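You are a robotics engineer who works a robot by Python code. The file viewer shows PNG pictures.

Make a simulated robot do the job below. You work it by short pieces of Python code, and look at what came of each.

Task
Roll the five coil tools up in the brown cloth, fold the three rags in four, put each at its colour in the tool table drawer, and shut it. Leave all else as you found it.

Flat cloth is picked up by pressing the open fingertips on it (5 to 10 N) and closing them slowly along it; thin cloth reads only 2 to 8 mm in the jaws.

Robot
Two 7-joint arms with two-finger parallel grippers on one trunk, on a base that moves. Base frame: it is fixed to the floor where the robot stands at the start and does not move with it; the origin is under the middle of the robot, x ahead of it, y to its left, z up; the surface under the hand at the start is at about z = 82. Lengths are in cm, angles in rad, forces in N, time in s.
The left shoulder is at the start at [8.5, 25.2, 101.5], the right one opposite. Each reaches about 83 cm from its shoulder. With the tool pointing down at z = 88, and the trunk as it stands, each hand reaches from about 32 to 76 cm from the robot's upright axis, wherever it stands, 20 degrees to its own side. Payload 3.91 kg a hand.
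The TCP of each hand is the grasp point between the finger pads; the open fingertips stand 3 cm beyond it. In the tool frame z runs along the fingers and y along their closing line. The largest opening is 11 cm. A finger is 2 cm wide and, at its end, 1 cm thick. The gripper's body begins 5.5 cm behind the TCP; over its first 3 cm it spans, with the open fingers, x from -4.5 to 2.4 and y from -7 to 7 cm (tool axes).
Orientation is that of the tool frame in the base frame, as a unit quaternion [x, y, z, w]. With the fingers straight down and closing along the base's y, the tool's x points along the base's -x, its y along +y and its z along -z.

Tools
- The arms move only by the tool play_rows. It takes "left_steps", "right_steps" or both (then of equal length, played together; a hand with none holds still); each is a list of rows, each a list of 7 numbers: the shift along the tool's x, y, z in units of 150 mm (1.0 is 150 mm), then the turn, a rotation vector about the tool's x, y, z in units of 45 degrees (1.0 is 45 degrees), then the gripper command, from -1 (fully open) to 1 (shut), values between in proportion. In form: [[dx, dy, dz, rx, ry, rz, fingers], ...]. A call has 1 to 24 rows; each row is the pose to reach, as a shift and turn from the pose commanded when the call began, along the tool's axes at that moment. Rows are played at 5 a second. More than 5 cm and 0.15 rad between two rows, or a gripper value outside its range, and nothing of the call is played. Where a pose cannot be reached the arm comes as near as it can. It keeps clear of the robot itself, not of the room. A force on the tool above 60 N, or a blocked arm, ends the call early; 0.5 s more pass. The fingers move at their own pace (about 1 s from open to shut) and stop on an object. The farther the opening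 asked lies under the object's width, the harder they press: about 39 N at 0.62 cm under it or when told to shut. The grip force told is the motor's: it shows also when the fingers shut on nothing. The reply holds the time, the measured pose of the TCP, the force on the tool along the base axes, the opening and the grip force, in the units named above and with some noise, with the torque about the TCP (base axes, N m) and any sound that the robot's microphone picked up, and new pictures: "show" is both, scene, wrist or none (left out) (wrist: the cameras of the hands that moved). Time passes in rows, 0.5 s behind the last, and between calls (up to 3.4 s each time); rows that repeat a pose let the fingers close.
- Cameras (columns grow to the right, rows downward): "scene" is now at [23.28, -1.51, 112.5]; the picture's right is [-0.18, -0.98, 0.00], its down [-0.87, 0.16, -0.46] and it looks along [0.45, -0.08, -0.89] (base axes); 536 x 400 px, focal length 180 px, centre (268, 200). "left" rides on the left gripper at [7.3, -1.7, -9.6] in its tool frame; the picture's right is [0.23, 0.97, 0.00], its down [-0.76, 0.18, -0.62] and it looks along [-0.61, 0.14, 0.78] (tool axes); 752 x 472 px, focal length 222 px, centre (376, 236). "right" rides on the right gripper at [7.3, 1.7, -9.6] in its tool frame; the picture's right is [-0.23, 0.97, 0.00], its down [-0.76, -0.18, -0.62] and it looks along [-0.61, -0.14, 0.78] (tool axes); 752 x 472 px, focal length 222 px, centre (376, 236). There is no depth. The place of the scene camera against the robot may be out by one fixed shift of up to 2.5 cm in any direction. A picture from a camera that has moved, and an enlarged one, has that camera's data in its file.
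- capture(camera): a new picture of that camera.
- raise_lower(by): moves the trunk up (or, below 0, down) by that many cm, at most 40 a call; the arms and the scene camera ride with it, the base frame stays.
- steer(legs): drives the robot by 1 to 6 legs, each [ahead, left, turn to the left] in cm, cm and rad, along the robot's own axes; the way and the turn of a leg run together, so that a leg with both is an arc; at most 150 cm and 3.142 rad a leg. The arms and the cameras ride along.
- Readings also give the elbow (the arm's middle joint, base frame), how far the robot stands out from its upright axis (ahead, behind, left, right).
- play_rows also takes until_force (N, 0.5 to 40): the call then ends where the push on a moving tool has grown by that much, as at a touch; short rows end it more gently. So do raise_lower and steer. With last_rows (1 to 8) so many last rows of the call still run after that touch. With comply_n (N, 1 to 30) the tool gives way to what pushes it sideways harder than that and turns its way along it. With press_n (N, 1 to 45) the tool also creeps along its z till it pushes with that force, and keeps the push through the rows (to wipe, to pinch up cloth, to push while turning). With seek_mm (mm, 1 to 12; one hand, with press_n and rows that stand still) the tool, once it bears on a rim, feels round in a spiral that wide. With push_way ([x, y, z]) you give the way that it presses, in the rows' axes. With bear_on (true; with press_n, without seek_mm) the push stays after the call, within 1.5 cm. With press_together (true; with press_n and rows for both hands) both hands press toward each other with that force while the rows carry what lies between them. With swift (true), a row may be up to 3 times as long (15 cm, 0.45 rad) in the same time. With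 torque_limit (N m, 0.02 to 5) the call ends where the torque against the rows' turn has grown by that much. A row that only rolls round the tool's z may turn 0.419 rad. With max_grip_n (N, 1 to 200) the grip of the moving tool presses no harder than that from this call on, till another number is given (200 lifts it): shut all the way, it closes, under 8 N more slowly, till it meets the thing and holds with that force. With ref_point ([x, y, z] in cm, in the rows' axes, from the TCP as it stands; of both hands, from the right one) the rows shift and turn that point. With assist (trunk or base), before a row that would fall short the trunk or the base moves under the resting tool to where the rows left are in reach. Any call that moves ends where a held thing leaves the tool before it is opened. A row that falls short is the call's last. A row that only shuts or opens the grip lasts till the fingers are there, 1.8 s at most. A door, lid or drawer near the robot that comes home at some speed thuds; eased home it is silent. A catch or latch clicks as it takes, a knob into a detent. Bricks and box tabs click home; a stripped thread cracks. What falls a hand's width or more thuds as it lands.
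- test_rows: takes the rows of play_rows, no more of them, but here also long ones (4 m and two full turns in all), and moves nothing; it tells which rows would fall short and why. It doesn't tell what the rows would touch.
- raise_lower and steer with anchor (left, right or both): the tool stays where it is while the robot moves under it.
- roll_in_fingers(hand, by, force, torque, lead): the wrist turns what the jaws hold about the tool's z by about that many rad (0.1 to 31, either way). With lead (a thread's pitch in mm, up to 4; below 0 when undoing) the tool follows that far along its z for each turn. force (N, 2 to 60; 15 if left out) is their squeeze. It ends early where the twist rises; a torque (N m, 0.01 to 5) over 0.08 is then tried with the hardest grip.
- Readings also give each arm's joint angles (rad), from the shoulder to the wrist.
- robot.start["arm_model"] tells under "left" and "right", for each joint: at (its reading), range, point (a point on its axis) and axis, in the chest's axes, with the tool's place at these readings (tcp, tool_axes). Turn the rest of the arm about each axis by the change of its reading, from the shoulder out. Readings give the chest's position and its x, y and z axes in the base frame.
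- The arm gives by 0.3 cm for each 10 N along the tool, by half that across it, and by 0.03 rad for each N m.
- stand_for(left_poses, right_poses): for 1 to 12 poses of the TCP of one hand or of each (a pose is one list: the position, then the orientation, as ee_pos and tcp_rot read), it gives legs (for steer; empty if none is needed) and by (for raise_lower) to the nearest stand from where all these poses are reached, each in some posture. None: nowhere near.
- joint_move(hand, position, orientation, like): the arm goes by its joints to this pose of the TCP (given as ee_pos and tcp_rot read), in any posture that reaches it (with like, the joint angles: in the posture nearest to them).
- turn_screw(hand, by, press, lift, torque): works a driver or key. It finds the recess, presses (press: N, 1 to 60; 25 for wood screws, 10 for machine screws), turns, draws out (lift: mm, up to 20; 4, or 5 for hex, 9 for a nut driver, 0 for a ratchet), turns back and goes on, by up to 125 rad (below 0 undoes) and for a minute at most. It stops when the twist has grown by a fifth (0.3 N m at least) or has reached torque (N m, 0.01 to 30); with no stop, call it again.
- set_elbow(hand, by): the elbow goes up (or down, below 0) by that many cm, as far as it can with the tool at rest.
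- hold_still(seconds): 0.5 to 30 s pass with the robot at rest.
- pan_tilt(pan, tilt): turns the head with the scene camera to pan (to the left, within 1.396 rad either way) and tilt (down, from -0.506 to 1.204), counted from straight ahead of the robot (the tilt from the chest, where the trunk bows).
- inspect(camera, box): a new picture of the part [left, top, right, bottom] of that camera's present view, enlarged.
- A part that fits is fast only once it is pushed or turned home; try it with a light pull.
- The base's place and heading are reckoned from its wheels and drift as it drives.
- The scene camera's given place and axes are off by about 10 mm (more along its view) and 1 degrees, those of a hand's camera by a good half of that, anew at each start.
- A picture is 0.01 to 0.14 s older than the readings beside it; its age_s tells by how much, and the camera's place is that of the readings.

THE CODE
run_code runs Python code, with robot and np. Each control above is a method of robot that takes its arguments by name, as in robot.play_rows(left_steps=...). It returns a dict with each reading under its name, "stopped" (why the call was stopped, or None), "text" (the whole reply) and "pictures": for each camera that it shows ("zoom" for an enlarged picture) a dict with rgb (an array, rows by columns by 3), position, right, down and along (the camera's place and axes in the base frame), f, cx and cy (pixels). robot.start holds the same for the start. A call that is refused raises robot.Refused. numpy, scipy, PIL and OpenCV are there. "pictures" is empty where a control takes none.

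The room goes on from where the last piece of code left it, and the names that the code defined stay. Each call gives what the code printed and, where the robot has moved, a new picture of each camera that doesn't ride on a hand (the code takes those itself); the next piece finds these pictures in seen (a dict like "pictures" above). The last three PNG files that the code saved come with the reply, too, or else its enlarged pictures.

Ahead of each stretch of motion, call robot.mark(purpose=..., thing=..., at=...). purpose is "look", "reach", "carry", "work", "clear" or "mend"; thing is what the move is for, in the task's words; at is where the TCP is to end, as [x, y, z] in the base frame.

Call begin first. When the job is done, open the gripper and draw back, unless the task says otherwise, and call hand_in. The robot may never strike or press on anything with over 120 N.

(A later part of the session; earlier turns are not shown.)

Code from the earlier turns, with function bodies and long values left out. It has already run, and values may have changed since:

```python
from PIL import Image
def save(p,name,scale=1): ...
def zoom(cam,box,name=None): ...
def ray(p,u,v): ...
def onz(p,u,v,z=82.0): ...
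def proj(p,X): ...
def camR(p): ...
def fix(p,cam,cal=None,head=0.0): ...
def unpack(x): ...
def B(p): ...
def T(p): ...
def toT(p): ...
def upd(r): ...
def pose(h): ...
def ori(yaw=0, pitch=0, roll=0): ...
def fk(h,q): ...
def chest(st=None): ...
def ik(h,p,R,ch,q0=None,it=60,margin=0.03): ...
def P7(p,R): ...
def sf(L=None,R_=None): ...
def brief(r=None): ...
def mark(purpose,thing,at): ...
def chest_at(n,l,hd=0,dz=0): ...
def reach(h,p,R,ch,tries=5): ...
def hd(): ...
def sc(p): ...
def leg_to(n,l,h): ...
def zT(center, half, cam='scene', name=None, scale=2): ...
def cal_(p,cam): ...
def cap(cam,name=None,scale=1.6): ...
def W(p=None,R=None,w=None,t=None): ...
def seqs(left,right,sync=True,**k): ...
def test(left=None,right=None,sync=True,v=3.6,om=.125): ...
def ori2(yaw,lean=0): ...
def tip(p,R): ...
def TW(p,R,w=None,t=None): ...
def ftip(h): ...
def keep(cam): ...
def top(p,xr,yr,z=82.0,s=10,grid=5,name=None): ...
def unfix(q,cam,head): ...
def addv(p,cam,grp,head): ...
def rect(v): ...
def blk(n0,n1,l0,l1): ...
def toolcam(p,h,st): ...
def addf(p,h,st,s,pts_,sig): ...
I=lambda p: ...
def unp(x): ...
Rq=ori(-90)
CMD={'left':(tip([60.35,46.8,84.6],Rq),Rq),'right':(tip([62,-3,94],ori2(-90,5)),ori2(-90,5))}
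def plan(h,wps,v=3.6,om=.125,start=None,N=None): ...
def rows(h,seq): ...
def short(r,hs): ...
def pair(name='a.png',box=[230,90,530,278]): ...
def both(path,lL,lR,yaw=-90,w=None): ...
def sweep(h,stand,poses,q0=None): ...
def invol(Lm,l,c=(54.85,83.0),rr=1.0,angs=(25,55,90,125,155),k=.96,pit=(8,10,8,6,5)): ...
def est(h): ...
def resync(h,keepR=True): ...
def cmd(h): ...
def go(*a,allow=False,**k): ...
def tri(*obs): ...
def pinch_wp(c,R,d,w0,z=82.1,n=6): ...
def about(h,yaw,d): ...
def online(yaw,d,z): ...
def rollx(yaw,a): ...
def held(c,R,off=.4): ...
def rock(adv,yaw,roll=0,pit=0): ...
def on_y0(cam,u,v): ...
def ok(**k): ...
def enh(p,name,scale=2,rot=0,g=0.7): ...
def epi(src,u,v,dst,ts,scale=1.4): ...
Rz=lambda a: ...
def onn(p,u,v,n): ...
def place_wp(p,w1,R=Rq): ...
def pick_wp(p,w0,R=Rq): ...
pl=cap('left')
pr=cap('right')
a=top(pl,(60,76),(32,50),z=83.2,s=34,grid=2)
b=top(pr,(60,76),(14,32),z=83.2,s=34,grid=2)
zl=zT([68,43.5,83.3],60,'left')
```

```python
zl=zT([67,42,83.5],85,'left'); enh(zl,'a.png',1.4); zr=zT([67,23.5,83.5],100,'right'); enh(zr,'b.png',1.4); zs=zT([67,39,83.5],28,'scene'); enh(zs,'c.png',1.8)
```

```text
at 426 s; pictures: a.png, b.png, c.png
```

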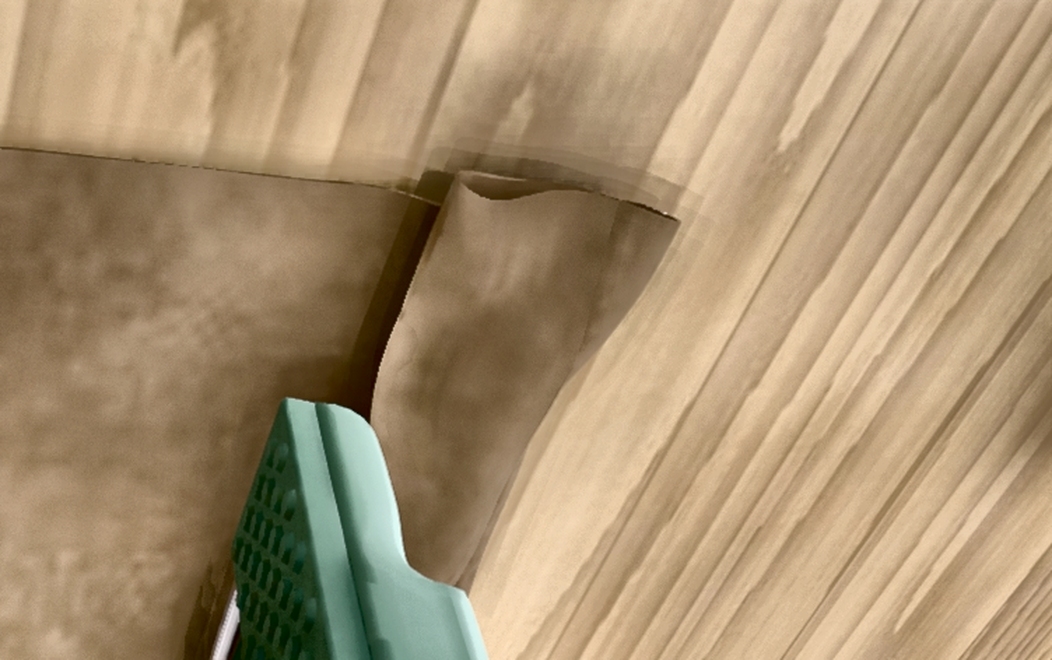

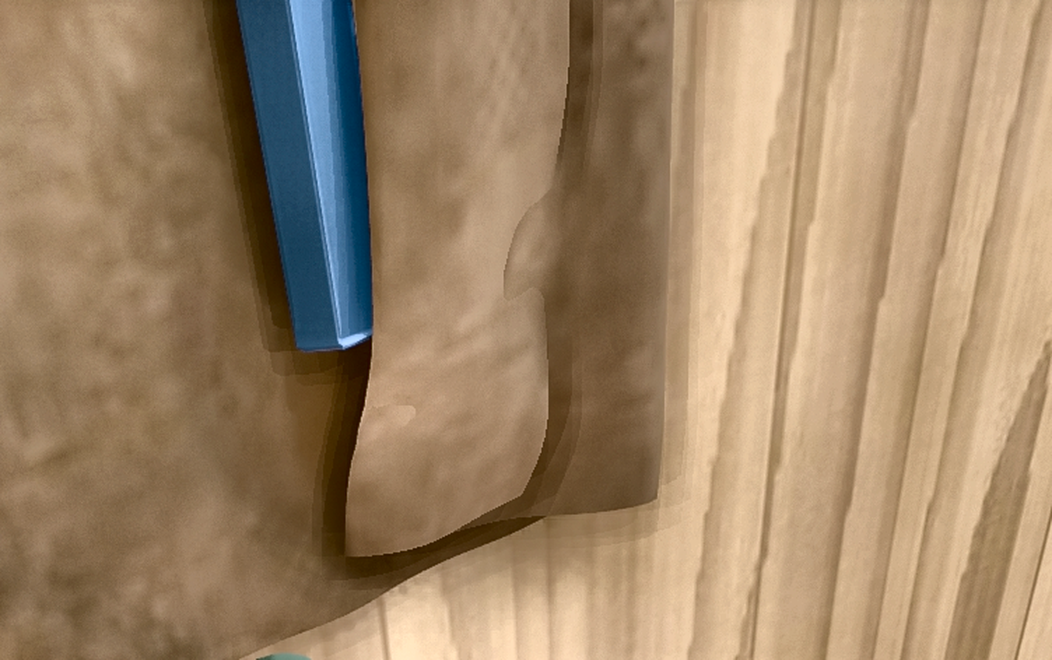

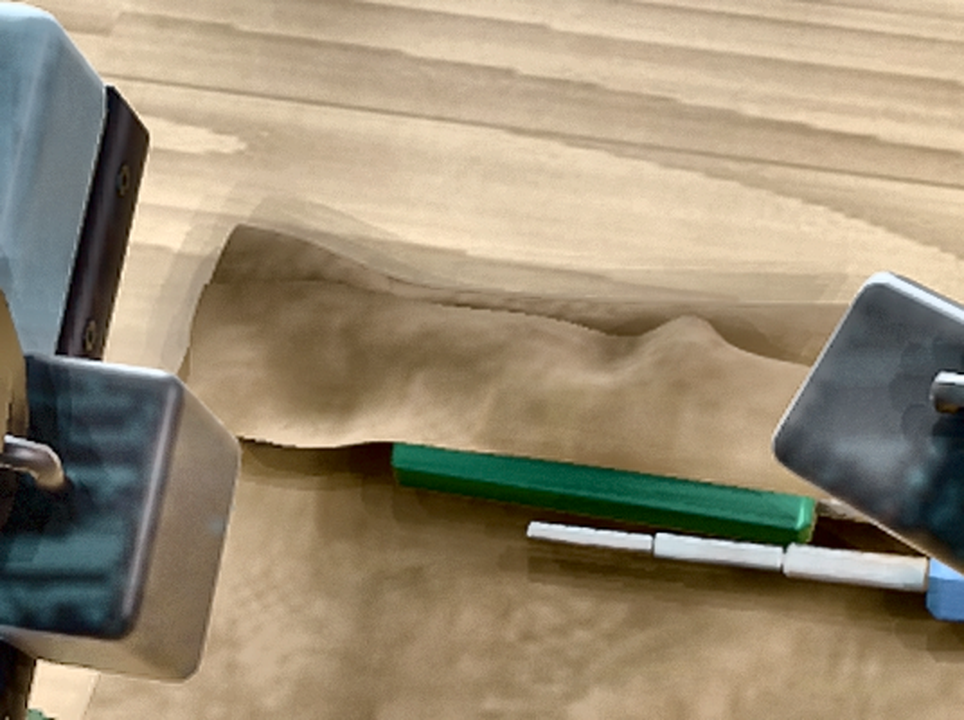

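```python
print('hem corner L',tri((zl,617/1.4,200/1.4),(zs,210/1.8,285/1.8)))
print('far fold L',tri((zl,680/1.4,218/1.4),(zs,238/1.8,225/1.8)))
for z_ in (83.3,83.8,84.3):
    print(z_,'L crest',np.round(onz(zl,460/1.4,172/1.4,z_),1),'L hem',np.round(onz(zl,617/1.4,200/1.4,z_),1),np.round(onz(zl,580/1.4,355/1.4,z_),1),'| R crest',np.round(onz(zr,346/1.4,555/1.4,z_),1),'R hem',np.round(onz(zr,523/1.4,495/1.4,z_),1),np.round(onz(zr,547/1.4,400/1.4,z_),1),'R fold',np.round(onz(zr,657/1.4,497/1.4,z_),1))
print('blue butt',onz(zr,320/1.4,345/1.4,82.9))
zr0,zl0=zr,zl
```

```text
hem corner L (array([67.73, 44.22, 83.51]), np.float64(0.10803079567558976))
far fold L (array([69.11, 44.04, 83.63]), np.float64(0.12665223478210563))
83.3 L crest [64.6 44.4 83.3] L hem [67.8 44.1 83.3] [68.6 41.5 83.3] | R crest [63.5 21.2 83.3] R hem [66.9 21.  83.3] [67.5 22.3 83.3] R fold [69.8 19.9 83.3]
83.8 L crest [64.2 44.6 83.8] L hem [67.2 44.3 83.8] [68.  41.8 83.8] | R crest [63.2 21.5 83.8] R hem [66.6 21.2 83.8] [67.1 22.5 83.8] R fold [69.3 20.2 83.8]
84.3 L crest [63.7 44.8 84.3] L hem [66.7 44.6 84.3] [67.4 42.1 84.3] | R crest [63.  21.7 84.3] R hem [66.2 21.5 84.3] [66.7 22.7 84.3] R fold [68.8 20.5 84.3]
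blue butt [63.8  24.22 82.9 ]
at 426 s; pictures: none, as the robot has not moved
```

```python
w=7.0
mark('mend','brown cloth',[65,43,86])
Lw=[TW([63,43.1,86.8],ori(-90,8),w),TW([68.7-w/2,43.1,84.8],Rq,w,t=3),TW([68.7-w/2,43.1,82.85],Rq,w,t=3)]
Rw=[TW([62.5,21.6,86.8],ori(-90,8),w),TW([67.9-w/2,21.7,84.8],Rq,w,t=3),TW([67.9-w/2,21.7,82.85],Rq,w,t=3)]
r=go(left=Lw,right=Rw)
zl=zT([67,42.5,83.3],90,'left'); enh(zl,'a.png',1.4); zr=zT([67,23,83.3],90,'right'); enh(zr,'b.png',1.4); zs=zT([67,32,83.5],48,'scene'); enh(zs,'c.png',1.8)
```

```text
l tip [65.24 43.04 82.62] z [-0.01 -0.   -1.  ] w 7.01 g 0.1 F [ 0.3  0.  -0.6] q [ 1.88  0.53 -1.6   1.61  1.44 -1.47 -0.54] el [ 47.  68. 109.]
r tip [64.33 21.57 82.75] z [-0. -0. -1.] w 7.0 g 0.0 F [-0.3 -0.4  0.1] q [ 2.    0.39 -1.77  1.63 -1.62  1.37 -0.26] el [ 54.  -6. 111.]
  t 428.0 rows 9 {'left': array([ 0.07, -0.06, -0.23]), 'right': array([-0.06, -0.12, -0.1 ])}
at 428 s; pictures: scene, a.png, b.png, c.png
```

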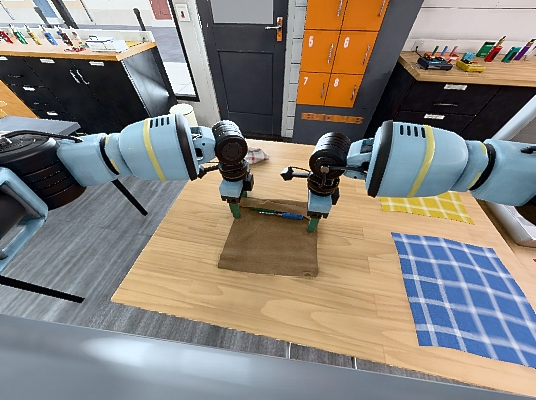

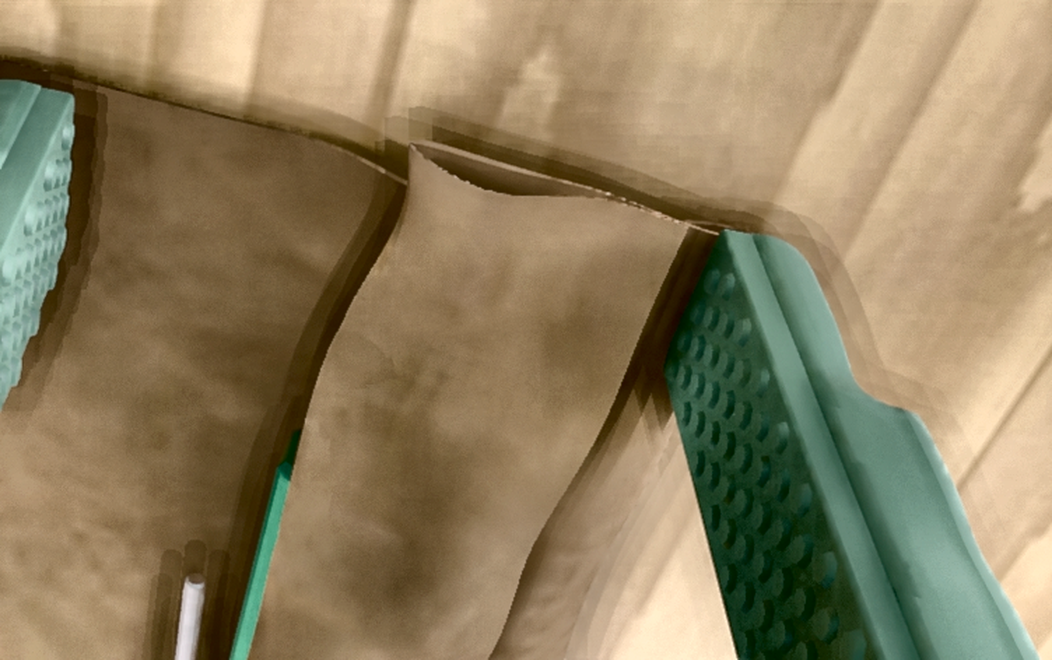

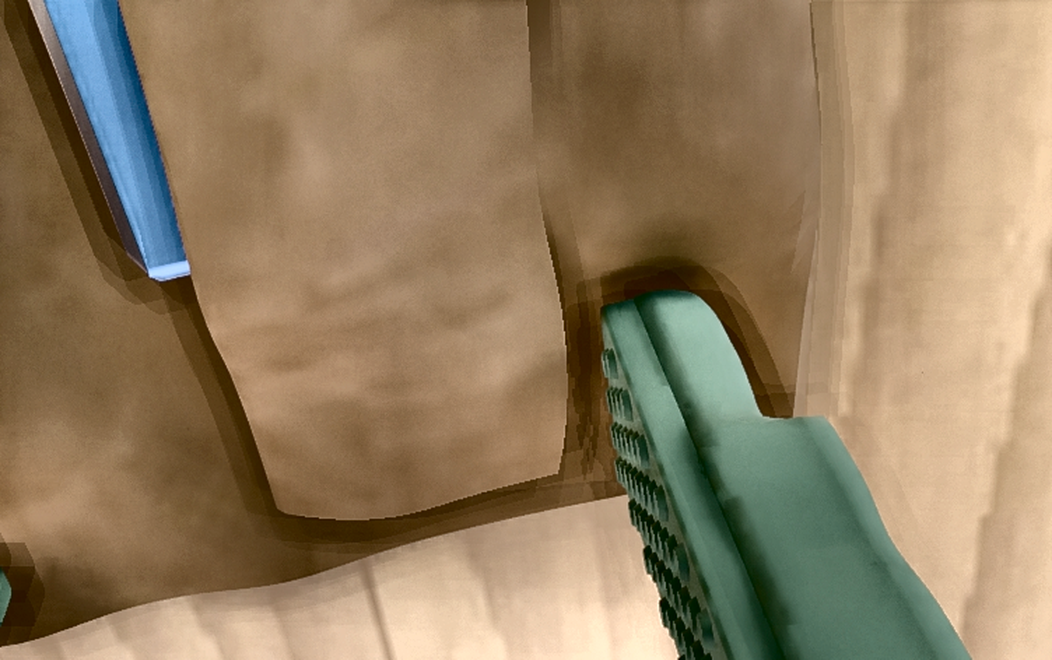

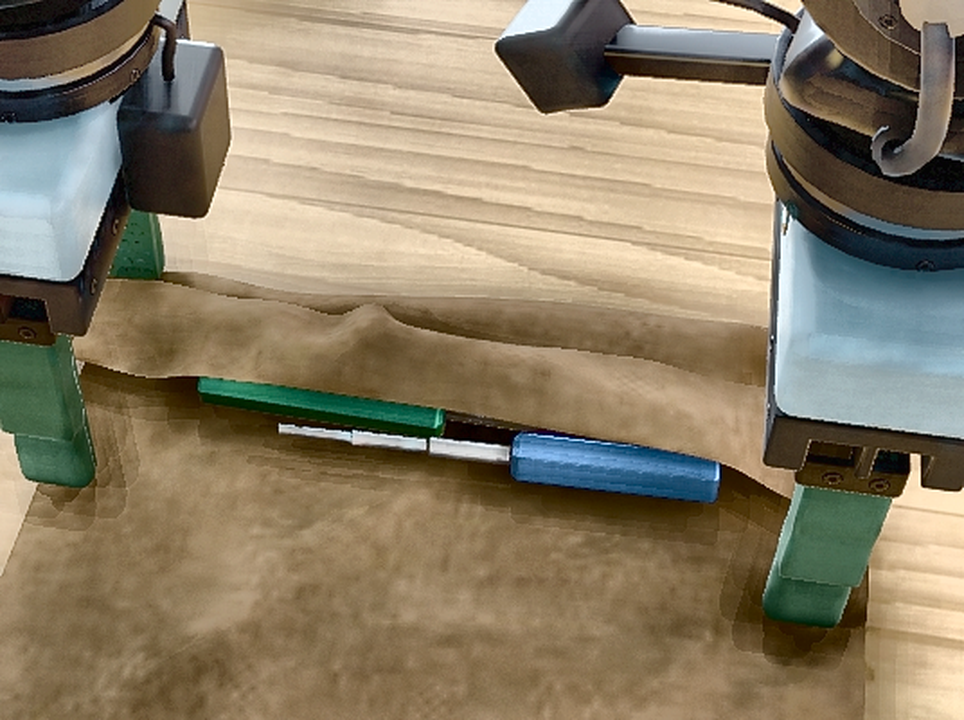

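```python
nL,nR=68.7-w/2,67.9-w/2
r=go(left=[TW([nL-1.3,43.1,82.9],Rq,w,t=2),TW([nL-2.8,43.1,83.15],Rq,w,t=3)],right=[TW([nR-1.3,21.7,82.85],Rq,w,t=2),TW([nR-2.8,21.7,83.05],Rq,w,t=3)])
zl=zT([65,42.5,83.3],100,'left'); enh(zl,'a.png',1.4); zr=zT([65,23,83.3],100,'right'); enh(zr,'b.png',1.4); zs=zT([66,32,83.5],48,'scene'); enh(zs,'c.png',1.8)
```

```text
l tip [62.35 43.24 82.98] z [-0.01  0.   -1.  ] w 7.01 g 0.0 F [ 0.  -0.1 -0.8] q [ 1.88  0.58 -1.6   1.74  1.42 -1.48 -0.46] el [ 46.  69. 109.]
r tip [61.37 21.66 82.82] z [-0. -0. -1.] w 7.0 g 0.0 F [ 0.3  0.2 -0.1] q [ 2.    0.42 -1.77  1.74 -1.65  1.37 -0.17] el [ 53.  -7. 111.]
  t 429.5 rows 5 {'left': array([-0.03,  0.14, -0.17]), 'right': array([-0.23, -0.03, -0.23])}
at 429 s; pictures: scene, a.png, b.png, c.png
```

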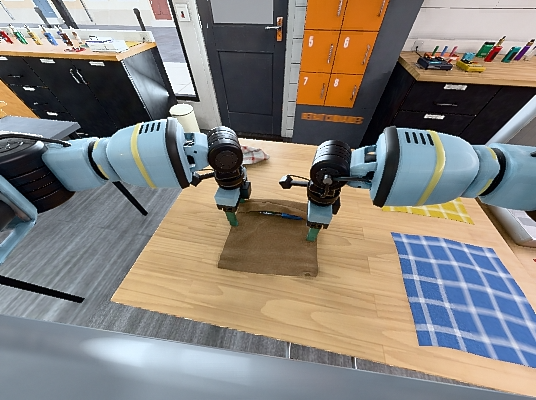

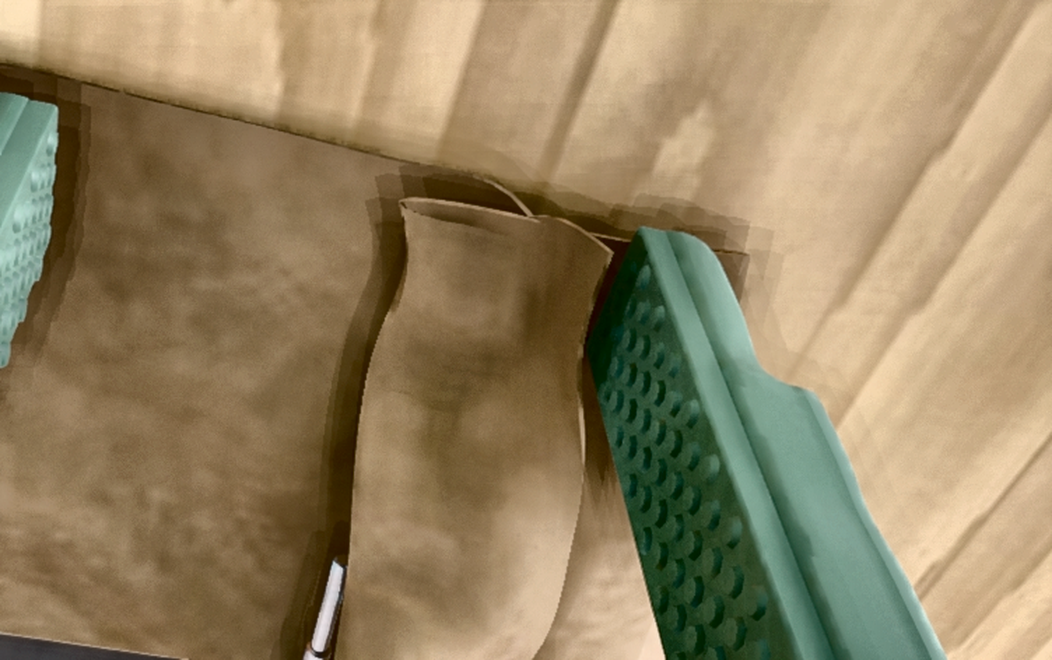

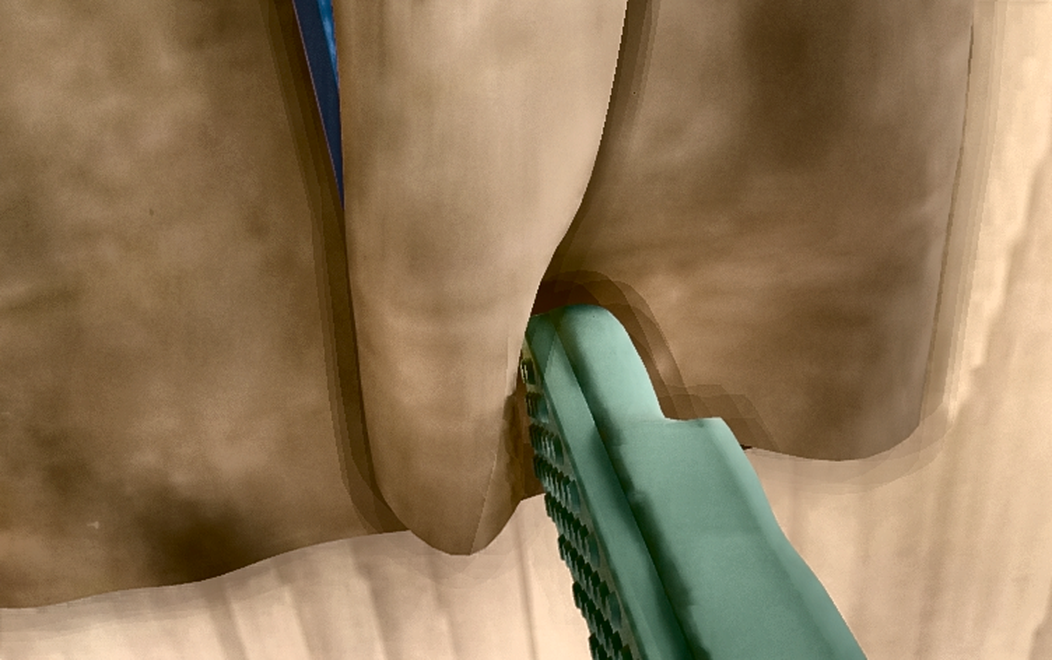

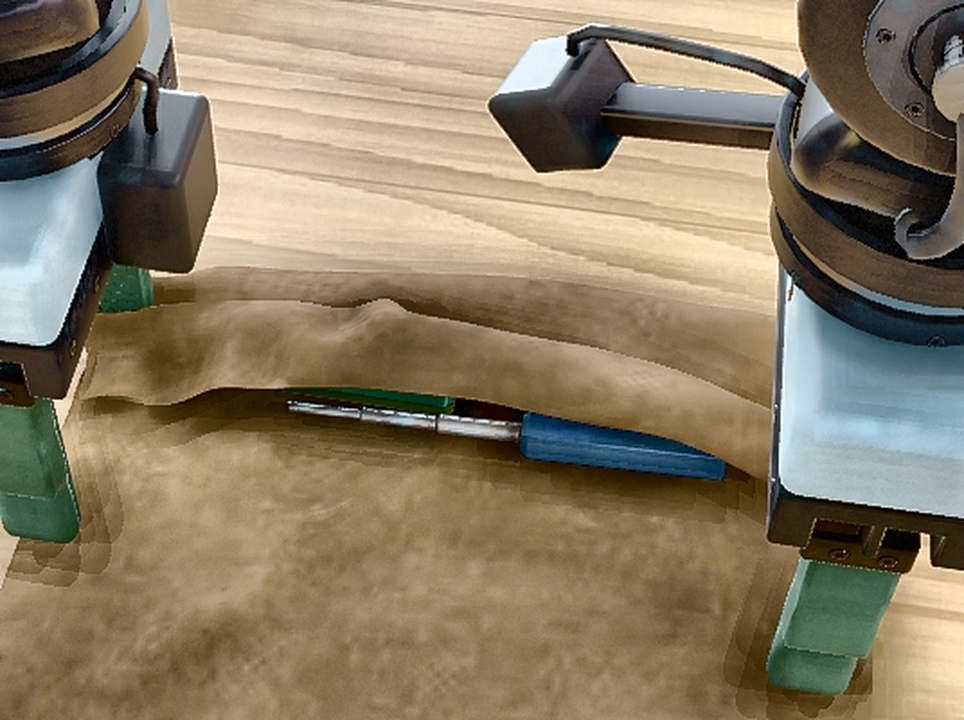

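```python
r=go(left=[TW([nL-5.0,43.0,83.4],Rq,w,t=4)],right=[TW([nR-5.0,21.7,83.15],Rq,w,t=4)])
zl=zT([63,42.5,83.3],110,'left'); enh(zl,'a.png',1.4); zr=zT([63,23.5,83.3],110,'right'); enh(zr,'b.png',1.4); zs=zT([65,32,83.5],48,'scene'); enh(zs,'c.png',1.8)
```

```text
l tip [60.09 42.83 83.26] z [-0.01  0.   -1.  ] w 7.01 g 0.0 F [ 0.1 -0.2 -1.5] q [ 1.87  0.61 -1.6   1.84  1.41 -1.49 -0.39] el [ 46.  70. 108.]
r tip [59.14 21.48 82.98] z [ 0. -0. -1.] w 7.0 g 0.0 F [-0.3 -0.   0.4] q [ 2.01  0.44 -1.78  1.84 -1.66  1.37 -0.1 ] el [ 53.  -8. 111.]
  t 430.6 rows 4 {'left': array([-0.09, -0.17, -0.14]), 'right': array([-0.27, -0.2 , -0.17])}
at 431 s; pictures: scene, a.png, b.png, c.png
```

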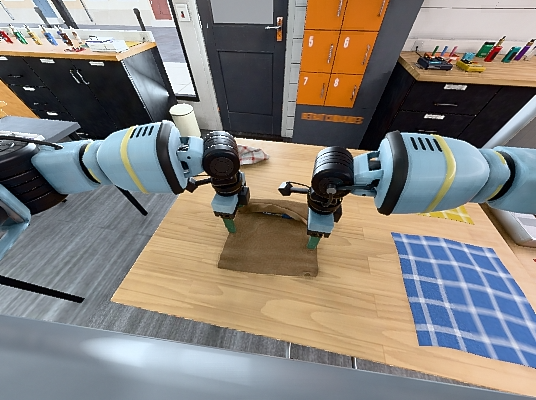

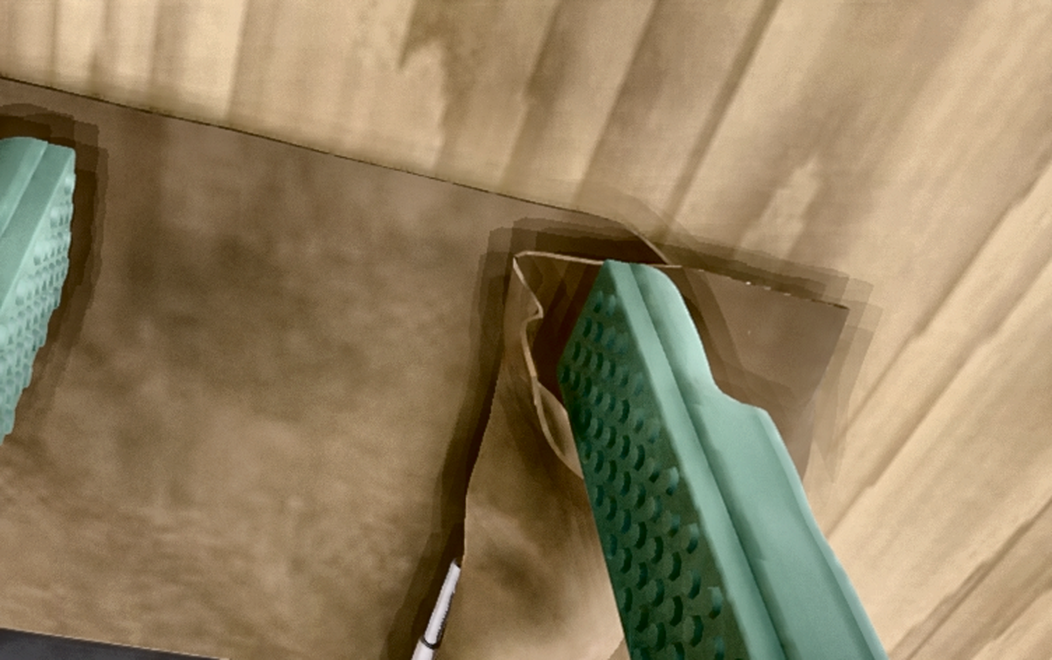

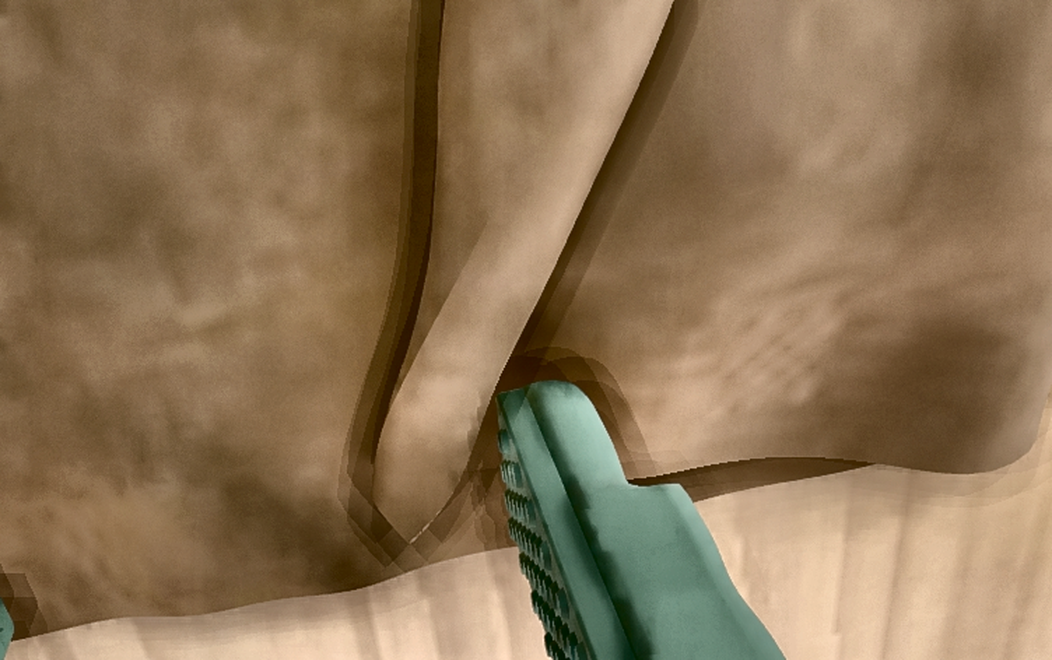

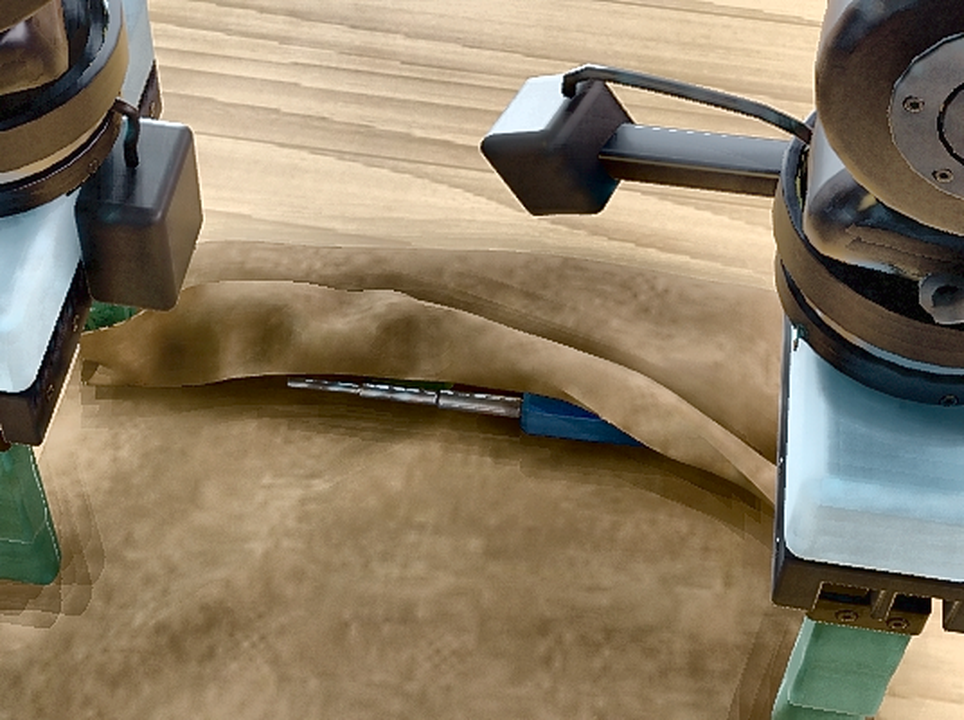

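```python
r=go(left=[TW([nL-8.0,42.9,82.9],Rq,w,t=4)],right=[TW([nR-7.6,21.7,82.85],Rq,w,t=4)])
zl=zT([61,42.5,83.3],110,'left'); enh(zl,'a.png',1.4); zr=zT([61,23.5,83.3],110,'right'); enh(zr,'b.png',1.4); zs=zT([64,32,83.5],48,'scene'); enh(zs,'c.png',1.8)
```

```text
l tip [57.23 42.88 82.88] z [-0.01  0.   -1.  ] w 7.01 g 0.0 F [ 0.7 -1.   0.1] q [ 1.87  0.64 -1.62  1.95  1.39 -1.48 -0.31] el [ 45.  71. 108.]
r tip [56.62 21.7  82.76] z [-0. -0. -1.] w 7.0 g 0.1 F [1.2 0.4 0.1] q [ 2.    0.44 -1.78  1.92 -1.69  1.38 -0.02] el [ 53.  -8. 111.]
  t 431.9 rows 4 {'left': array([ 0.05, -0.02, -0.02]), 'right': array([-0.18,  0.01, -0.09])}
at 432 s; pictures: scene, a.png, b.png, c.png
```

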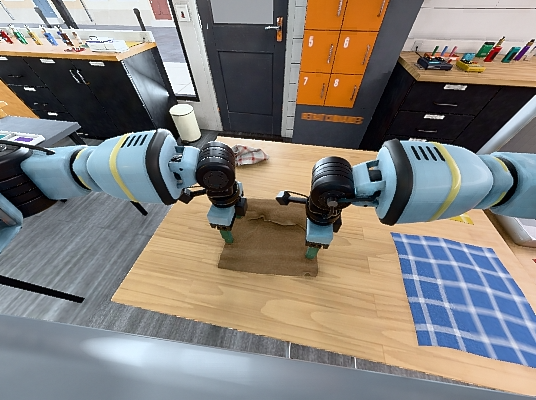

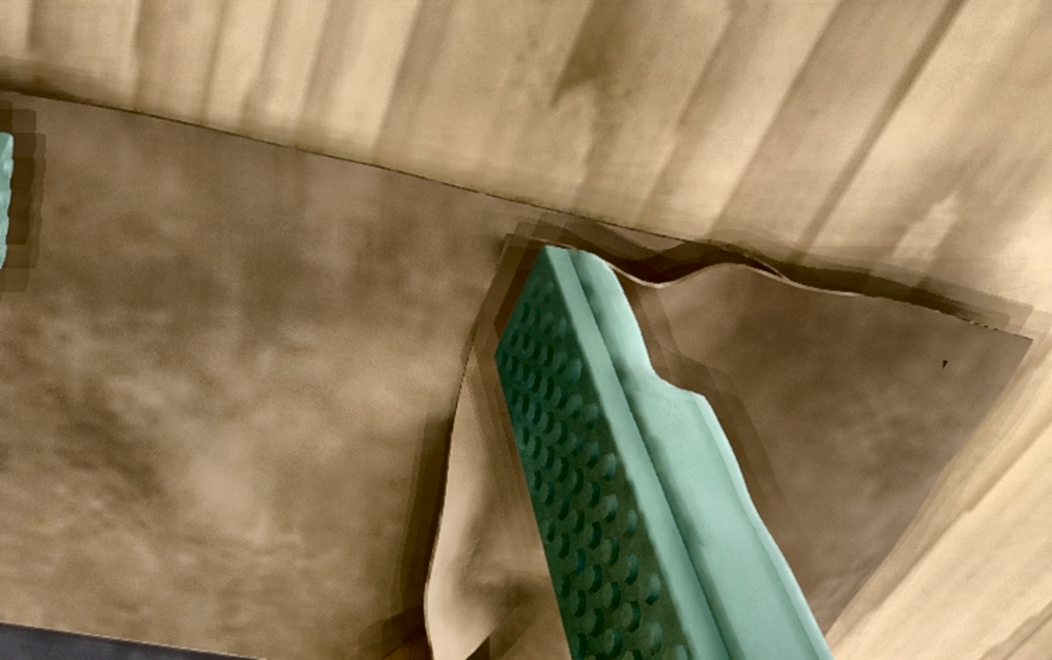

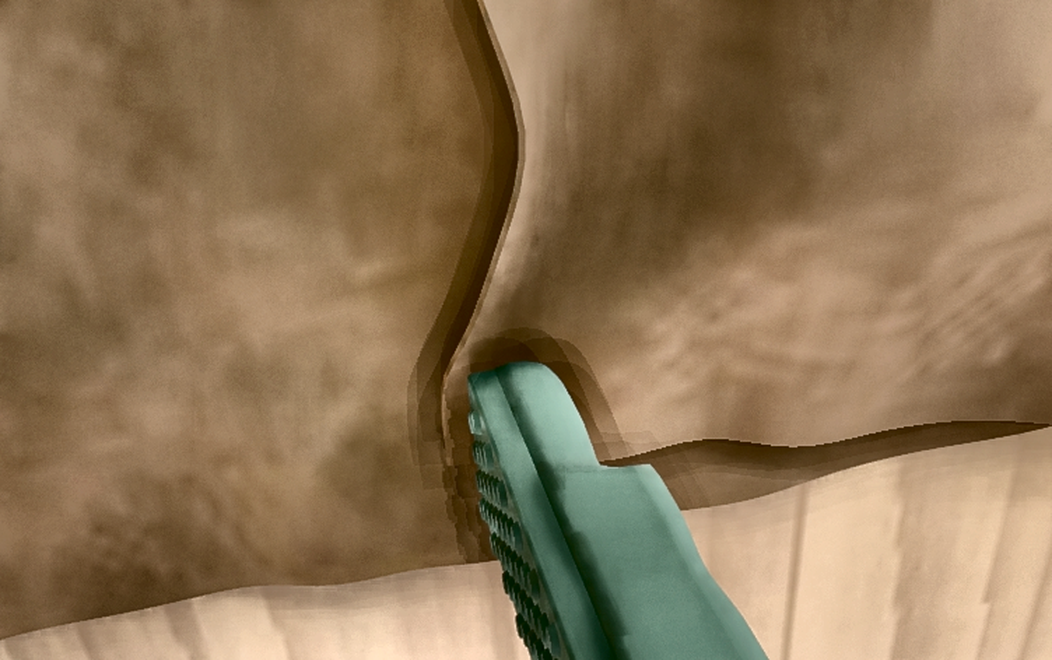

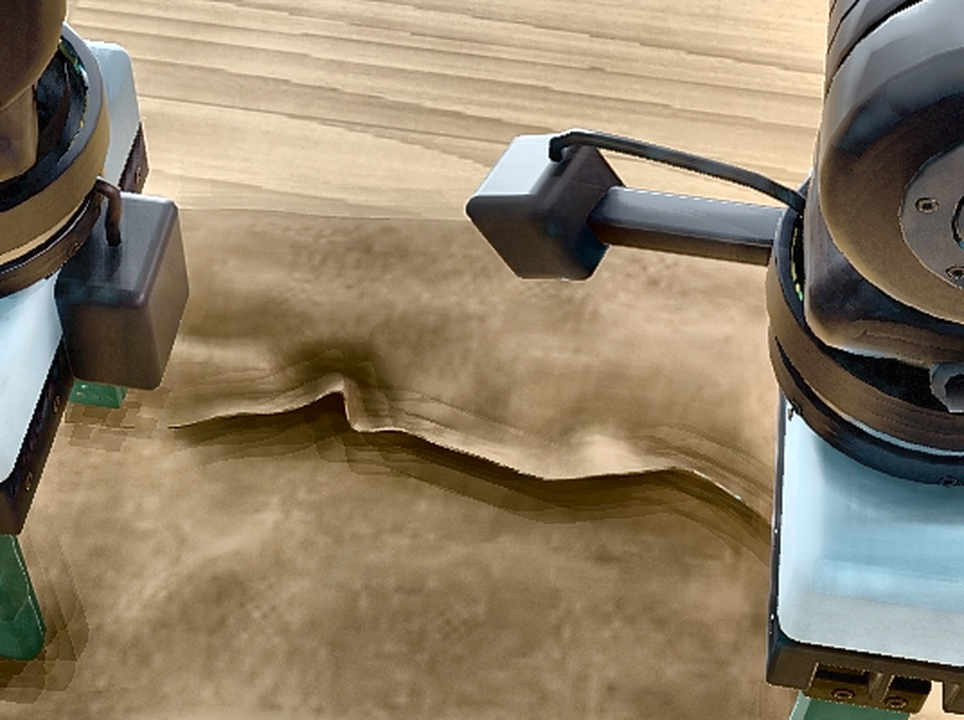

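```python
mark('reach','brown cloth',[49,43,89])
r=go(left=[TW([57,42.9,85.3],Rq,w,t=2),TW([49,42.8,86.3],Rq,3.3)],right=[TW([56.4,21.7,85.3],Rq,w,t=2),TW([50.5,21.5,86.3],Rq,3.3)])
pl=cap('left'); pr=cap('right')
a=top(pl,(42,58),(32,50),z=82.2,s=34,grid=2); b=top(pr,(42,58),(14,32),z=82.2,s=34,grid=2); Image.fromarray(np.hstack([a,b])).save('a.png'); pair('b.png')
zs=zT([62,32,83],62,'scene'); top(zs,(52,74),(16,48),z=83,s=30,grid=2,name='c.png');
```

```text
l tip [48.86 42.64 86.28] z [-0. -0. -1.] w 3.32 g 0.1 F [-0.5 -0.1 -0.4] q [ 1.91  0.72 -1.6   2.27  1.42 -1.54 -0.07] el [ 44.  73. 109.]
r tip [50.68 21.36 86.33] z [ 0. -0. -1.] w 3.31 g 0.0 F [-0.2 -0.9  0.4] q [ 2.06  0.47 -1.75  2.15 -1.66  1.42  0.18] el [ 53.  -9. 113.]
  t 433.5 rows 5 {'left': array([-0.13, -0.15, -0.02]), 'right': array([ 0.16, -0.13,  0.03])}
at 433 s; pictures: scene, a.png, b.png, c.png
```

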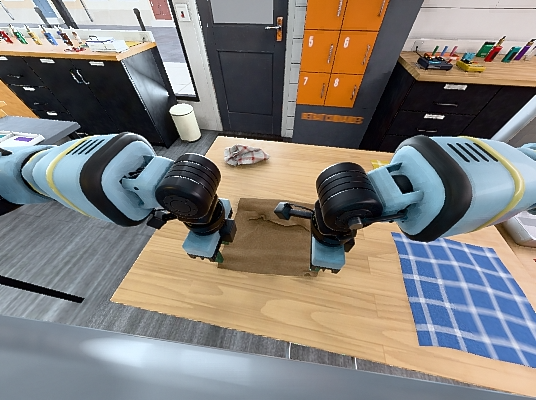

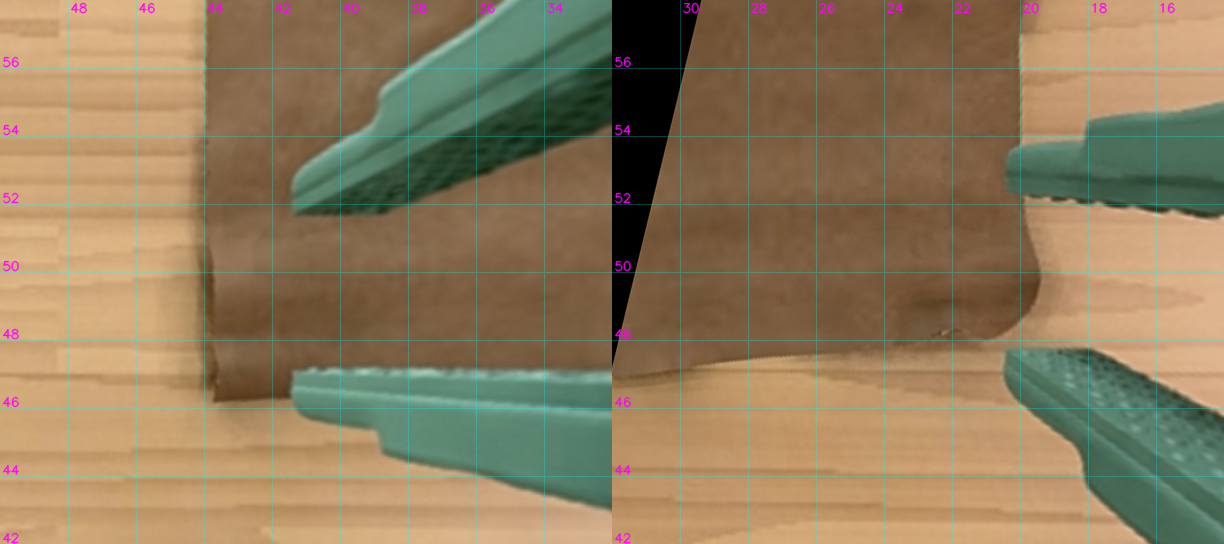

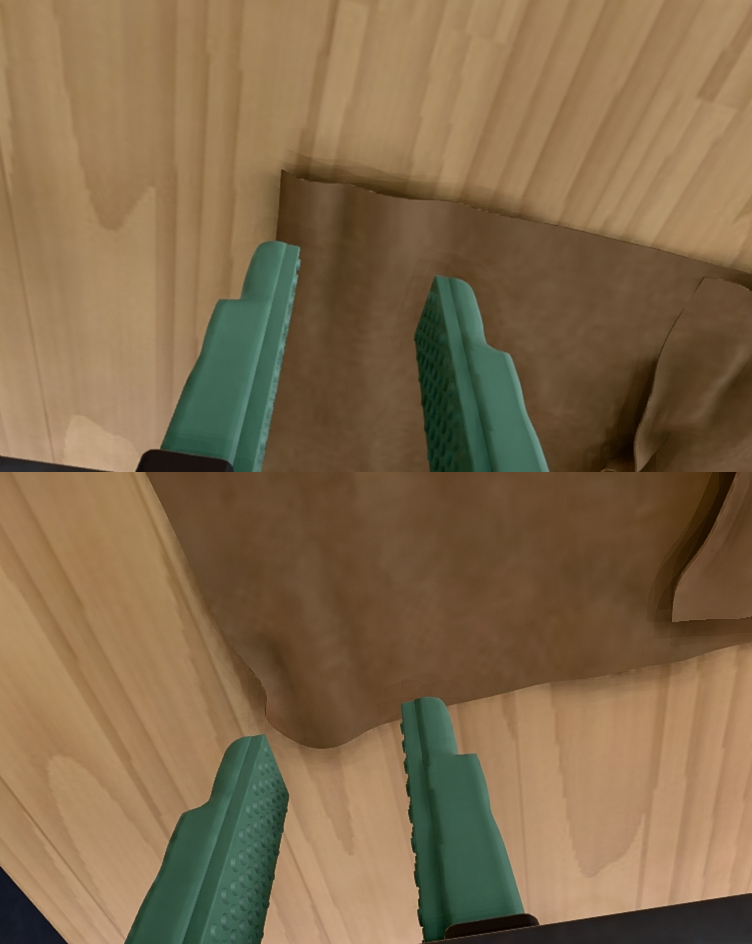

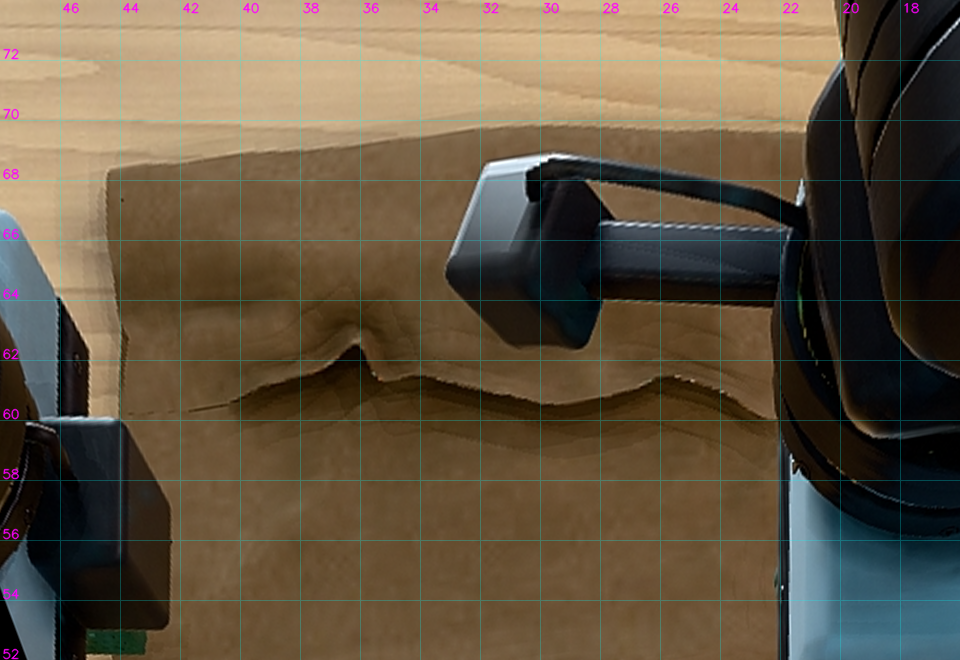

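```python
mark('reach','brown cloth',[49.5,42.6,85.1])
R1=ori(-90,1.5)
cL=[47.9,42.7]; cR=[49.45,21.3]
r=go(left=[TW(cL+[82.7],R1,3.5)],right=[TW(cR+[82.7],R1,3.5)],quiet=True,v=2)
r=go(left=pinch_wp(cL,R1,[1,0],3.5),right=pinch_wp(cR,R1,[1,0],3.5),press_n=7)
mark('work','brown cloth',[51,42.6,88.5])
pL,pR=ftip('left'),ftip('right')
r=go(left=[TW([pL[0]+.7,42.75,85.5],Rq,0,t=3)],right=[TW([pR[0]+.7,21.2,85.5],Rq,0,t=3)])
pair('b.png'); s=zT([54,32,83],75,'scene','a.png',1.8)
```

```text
l tip [49.29 42.27 82.13] z [ 0.02 -0.   -1.  ] w 0.22 g 13.2 F [-1.1  1.8  7.6] q [ 1.83  0.7  -1.66  2.24  1.28 -1.5  -0.07] el [ 44.  72. 107.]
r tip [50.99 21.25 82.02] z [ 0.03 -0.   -1.  ] w 0.26 g 25.9 F [-2.   0.4  5.9] q [ 2.    0.46 -1.83  2.13 -1.78  1.37  0.19] el [ 53.  -9. 111.]
  t 446.6 rows 11 {'left': array([-0.2 , -0.43,  0.03]), 'right': array([-0.07, -0.04, -0.08])}
l tip [50.18 42.84 85.64] z [-0.01  0.   -1.  ] w 0.22 g 13.3 F [ 0.   0.4 -0.2] q [ 1.89  0.71 -1.6   2.23  1.41 -1.55 -0.11] el [ 44.  73. 109.]
r tip [51.63 21.28 85.69] z [ 0.  0. -1.] w 0.26 g 26.3 F [-0.2  0.6 -0.2] q [ 2.05  0.48 -1.76  2.12 -1.66  1.41  0.13] el [ 53.  -9. 113.]
  t 447.6 rows 3 {'left': array([0.21, 0.07, 0.14]), 'right': array([-0.07,  0.07,  0.19])}
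at 448 s; pictures: scene, b.png, a.png
```

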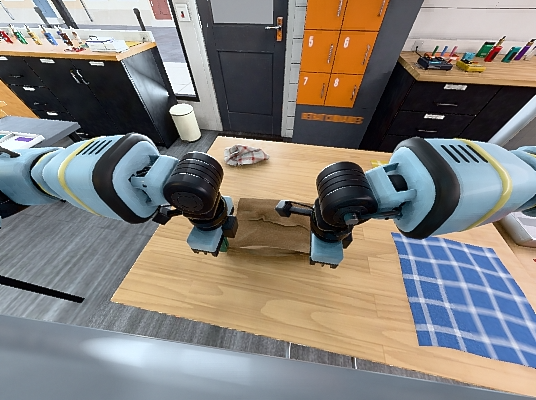

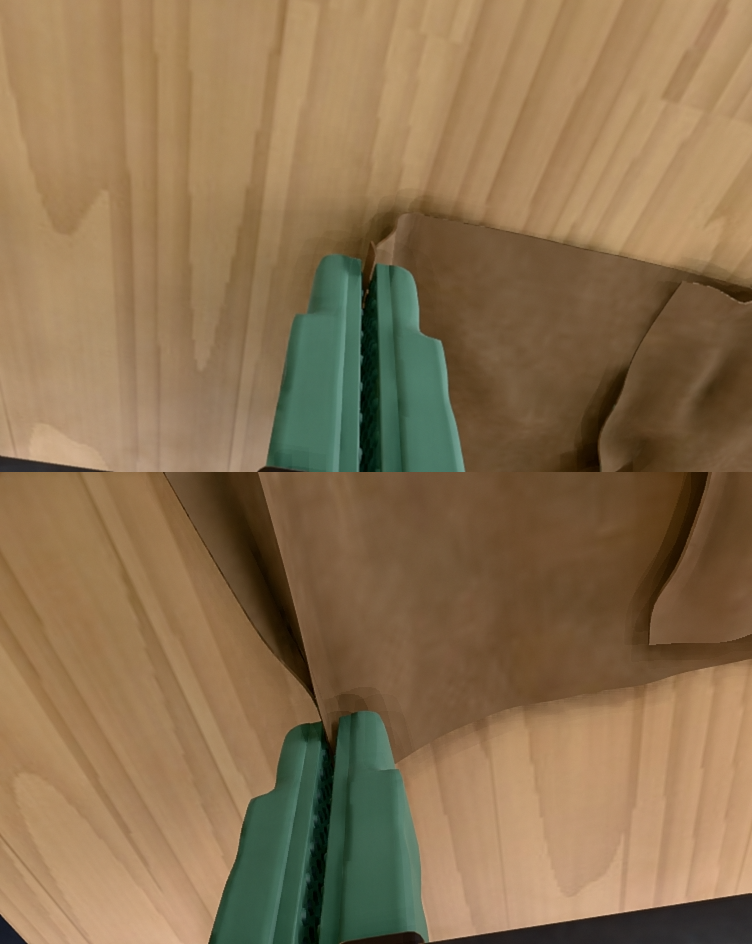

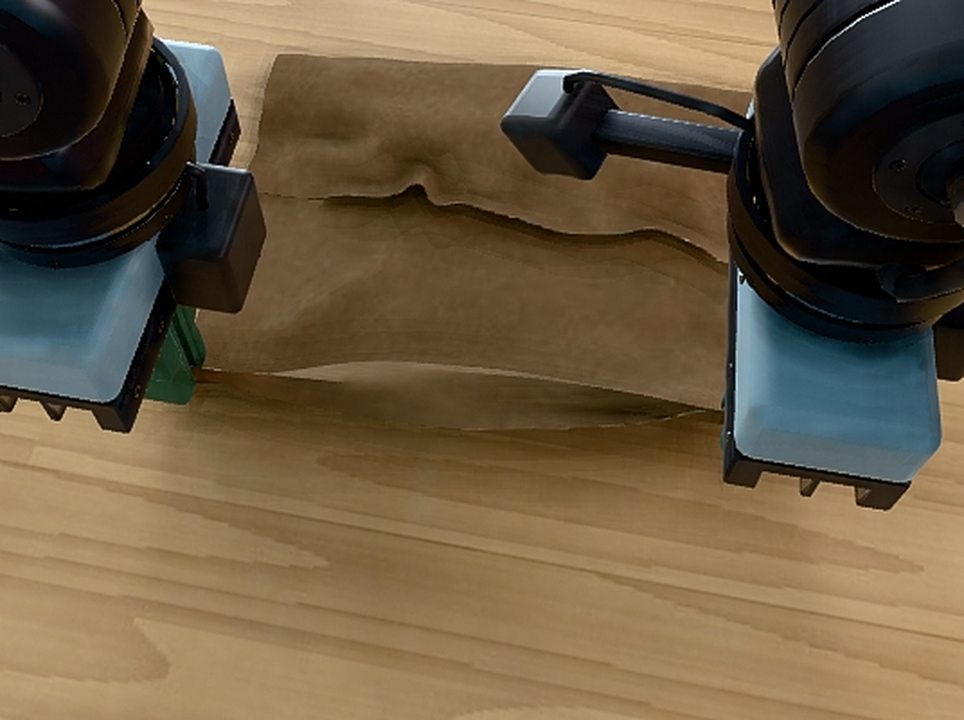

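```python
mark('work','brown cloth',[67.3,42.8,97])
Lw=[TW([52.6,42.8,90.2],ori(-90,-4),0),TW([58.3,42.8,94.3],ori(-90,-10),0)]
Rw=[TW([53.8,21.1,89.5],ori(-90,-4),0),TW([58.9,21.1,92.9],ori(-90,-10),0)]
r=go(left=Lw,right=Rw,v=2.2)
r=upd(robot.steer(legs=[leg_to(22.2,26.6,3.1)])); CMD.clear(); brief(r)
print(ftip('left'),ftip('right'))
zl=zT([63,43,84],110,'left'); enh(zl,'a.png',1.4); zr=zT([64,22,84],110,'right'); enh(zr,'b.png',1.4)
```

```text
l tip [58.32 42.86 94.09] z [-0.18  0.   -0.98] w 0.22 g 13.1 F [ 0.4 -0.5 -0.5] q [ 2.03  0.58 -1.48  1.78  1.74 -1.73 -0.41] el [ 47.  69. 113.]
r tip [59.16 21.05 92.88] z [-0.18 -0.   -0.98] w 0.26 g 26.3 F [0.1 1.1 0.1] q [ 2.12  0.44 -1.62  1.72 -1.33  1.58 -0.24] el [ 53.  -8. 115.]
  t 449.2 rows 6 {'left': array([ 0.03,  0.05, -0.21]), 'right': array([ 0.28, -0.04, -0.02])}
l p [67.83 42.66 97.  ] z [-0.17  0.   -0.98] y [ 0.98 -0.   -0.17] w 0.22 g 12.7 F [-0.1 -1.6 -0.5] q [ 2.03  0.58 -1.48  1.79  1.74 -1.73 -0.4 ] el [ 56.  69. 113.]
r p [68.53 21.09 95.77] z [-0.18  0.   -0.98] y [ 0.98 -0.   -0.18] w 0.26 g 26.2 F [ 0.2  0.8 -0.2] q [ 2.12  0.44 -1.62  1.73 -1.34  1.58 -0.23] el [ 62.  -8. 115.]
t 450.7 base [21.9 26.2] 3.2 chest [ 26.9  26.8 114.1] [ 0.84 -0.29 -0.46] [-39.6, 11.8]
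[67.31 42.67 94.05] [68.   21.09 92.82]
at 451 s; pictures: scene, a.png, b.png
```

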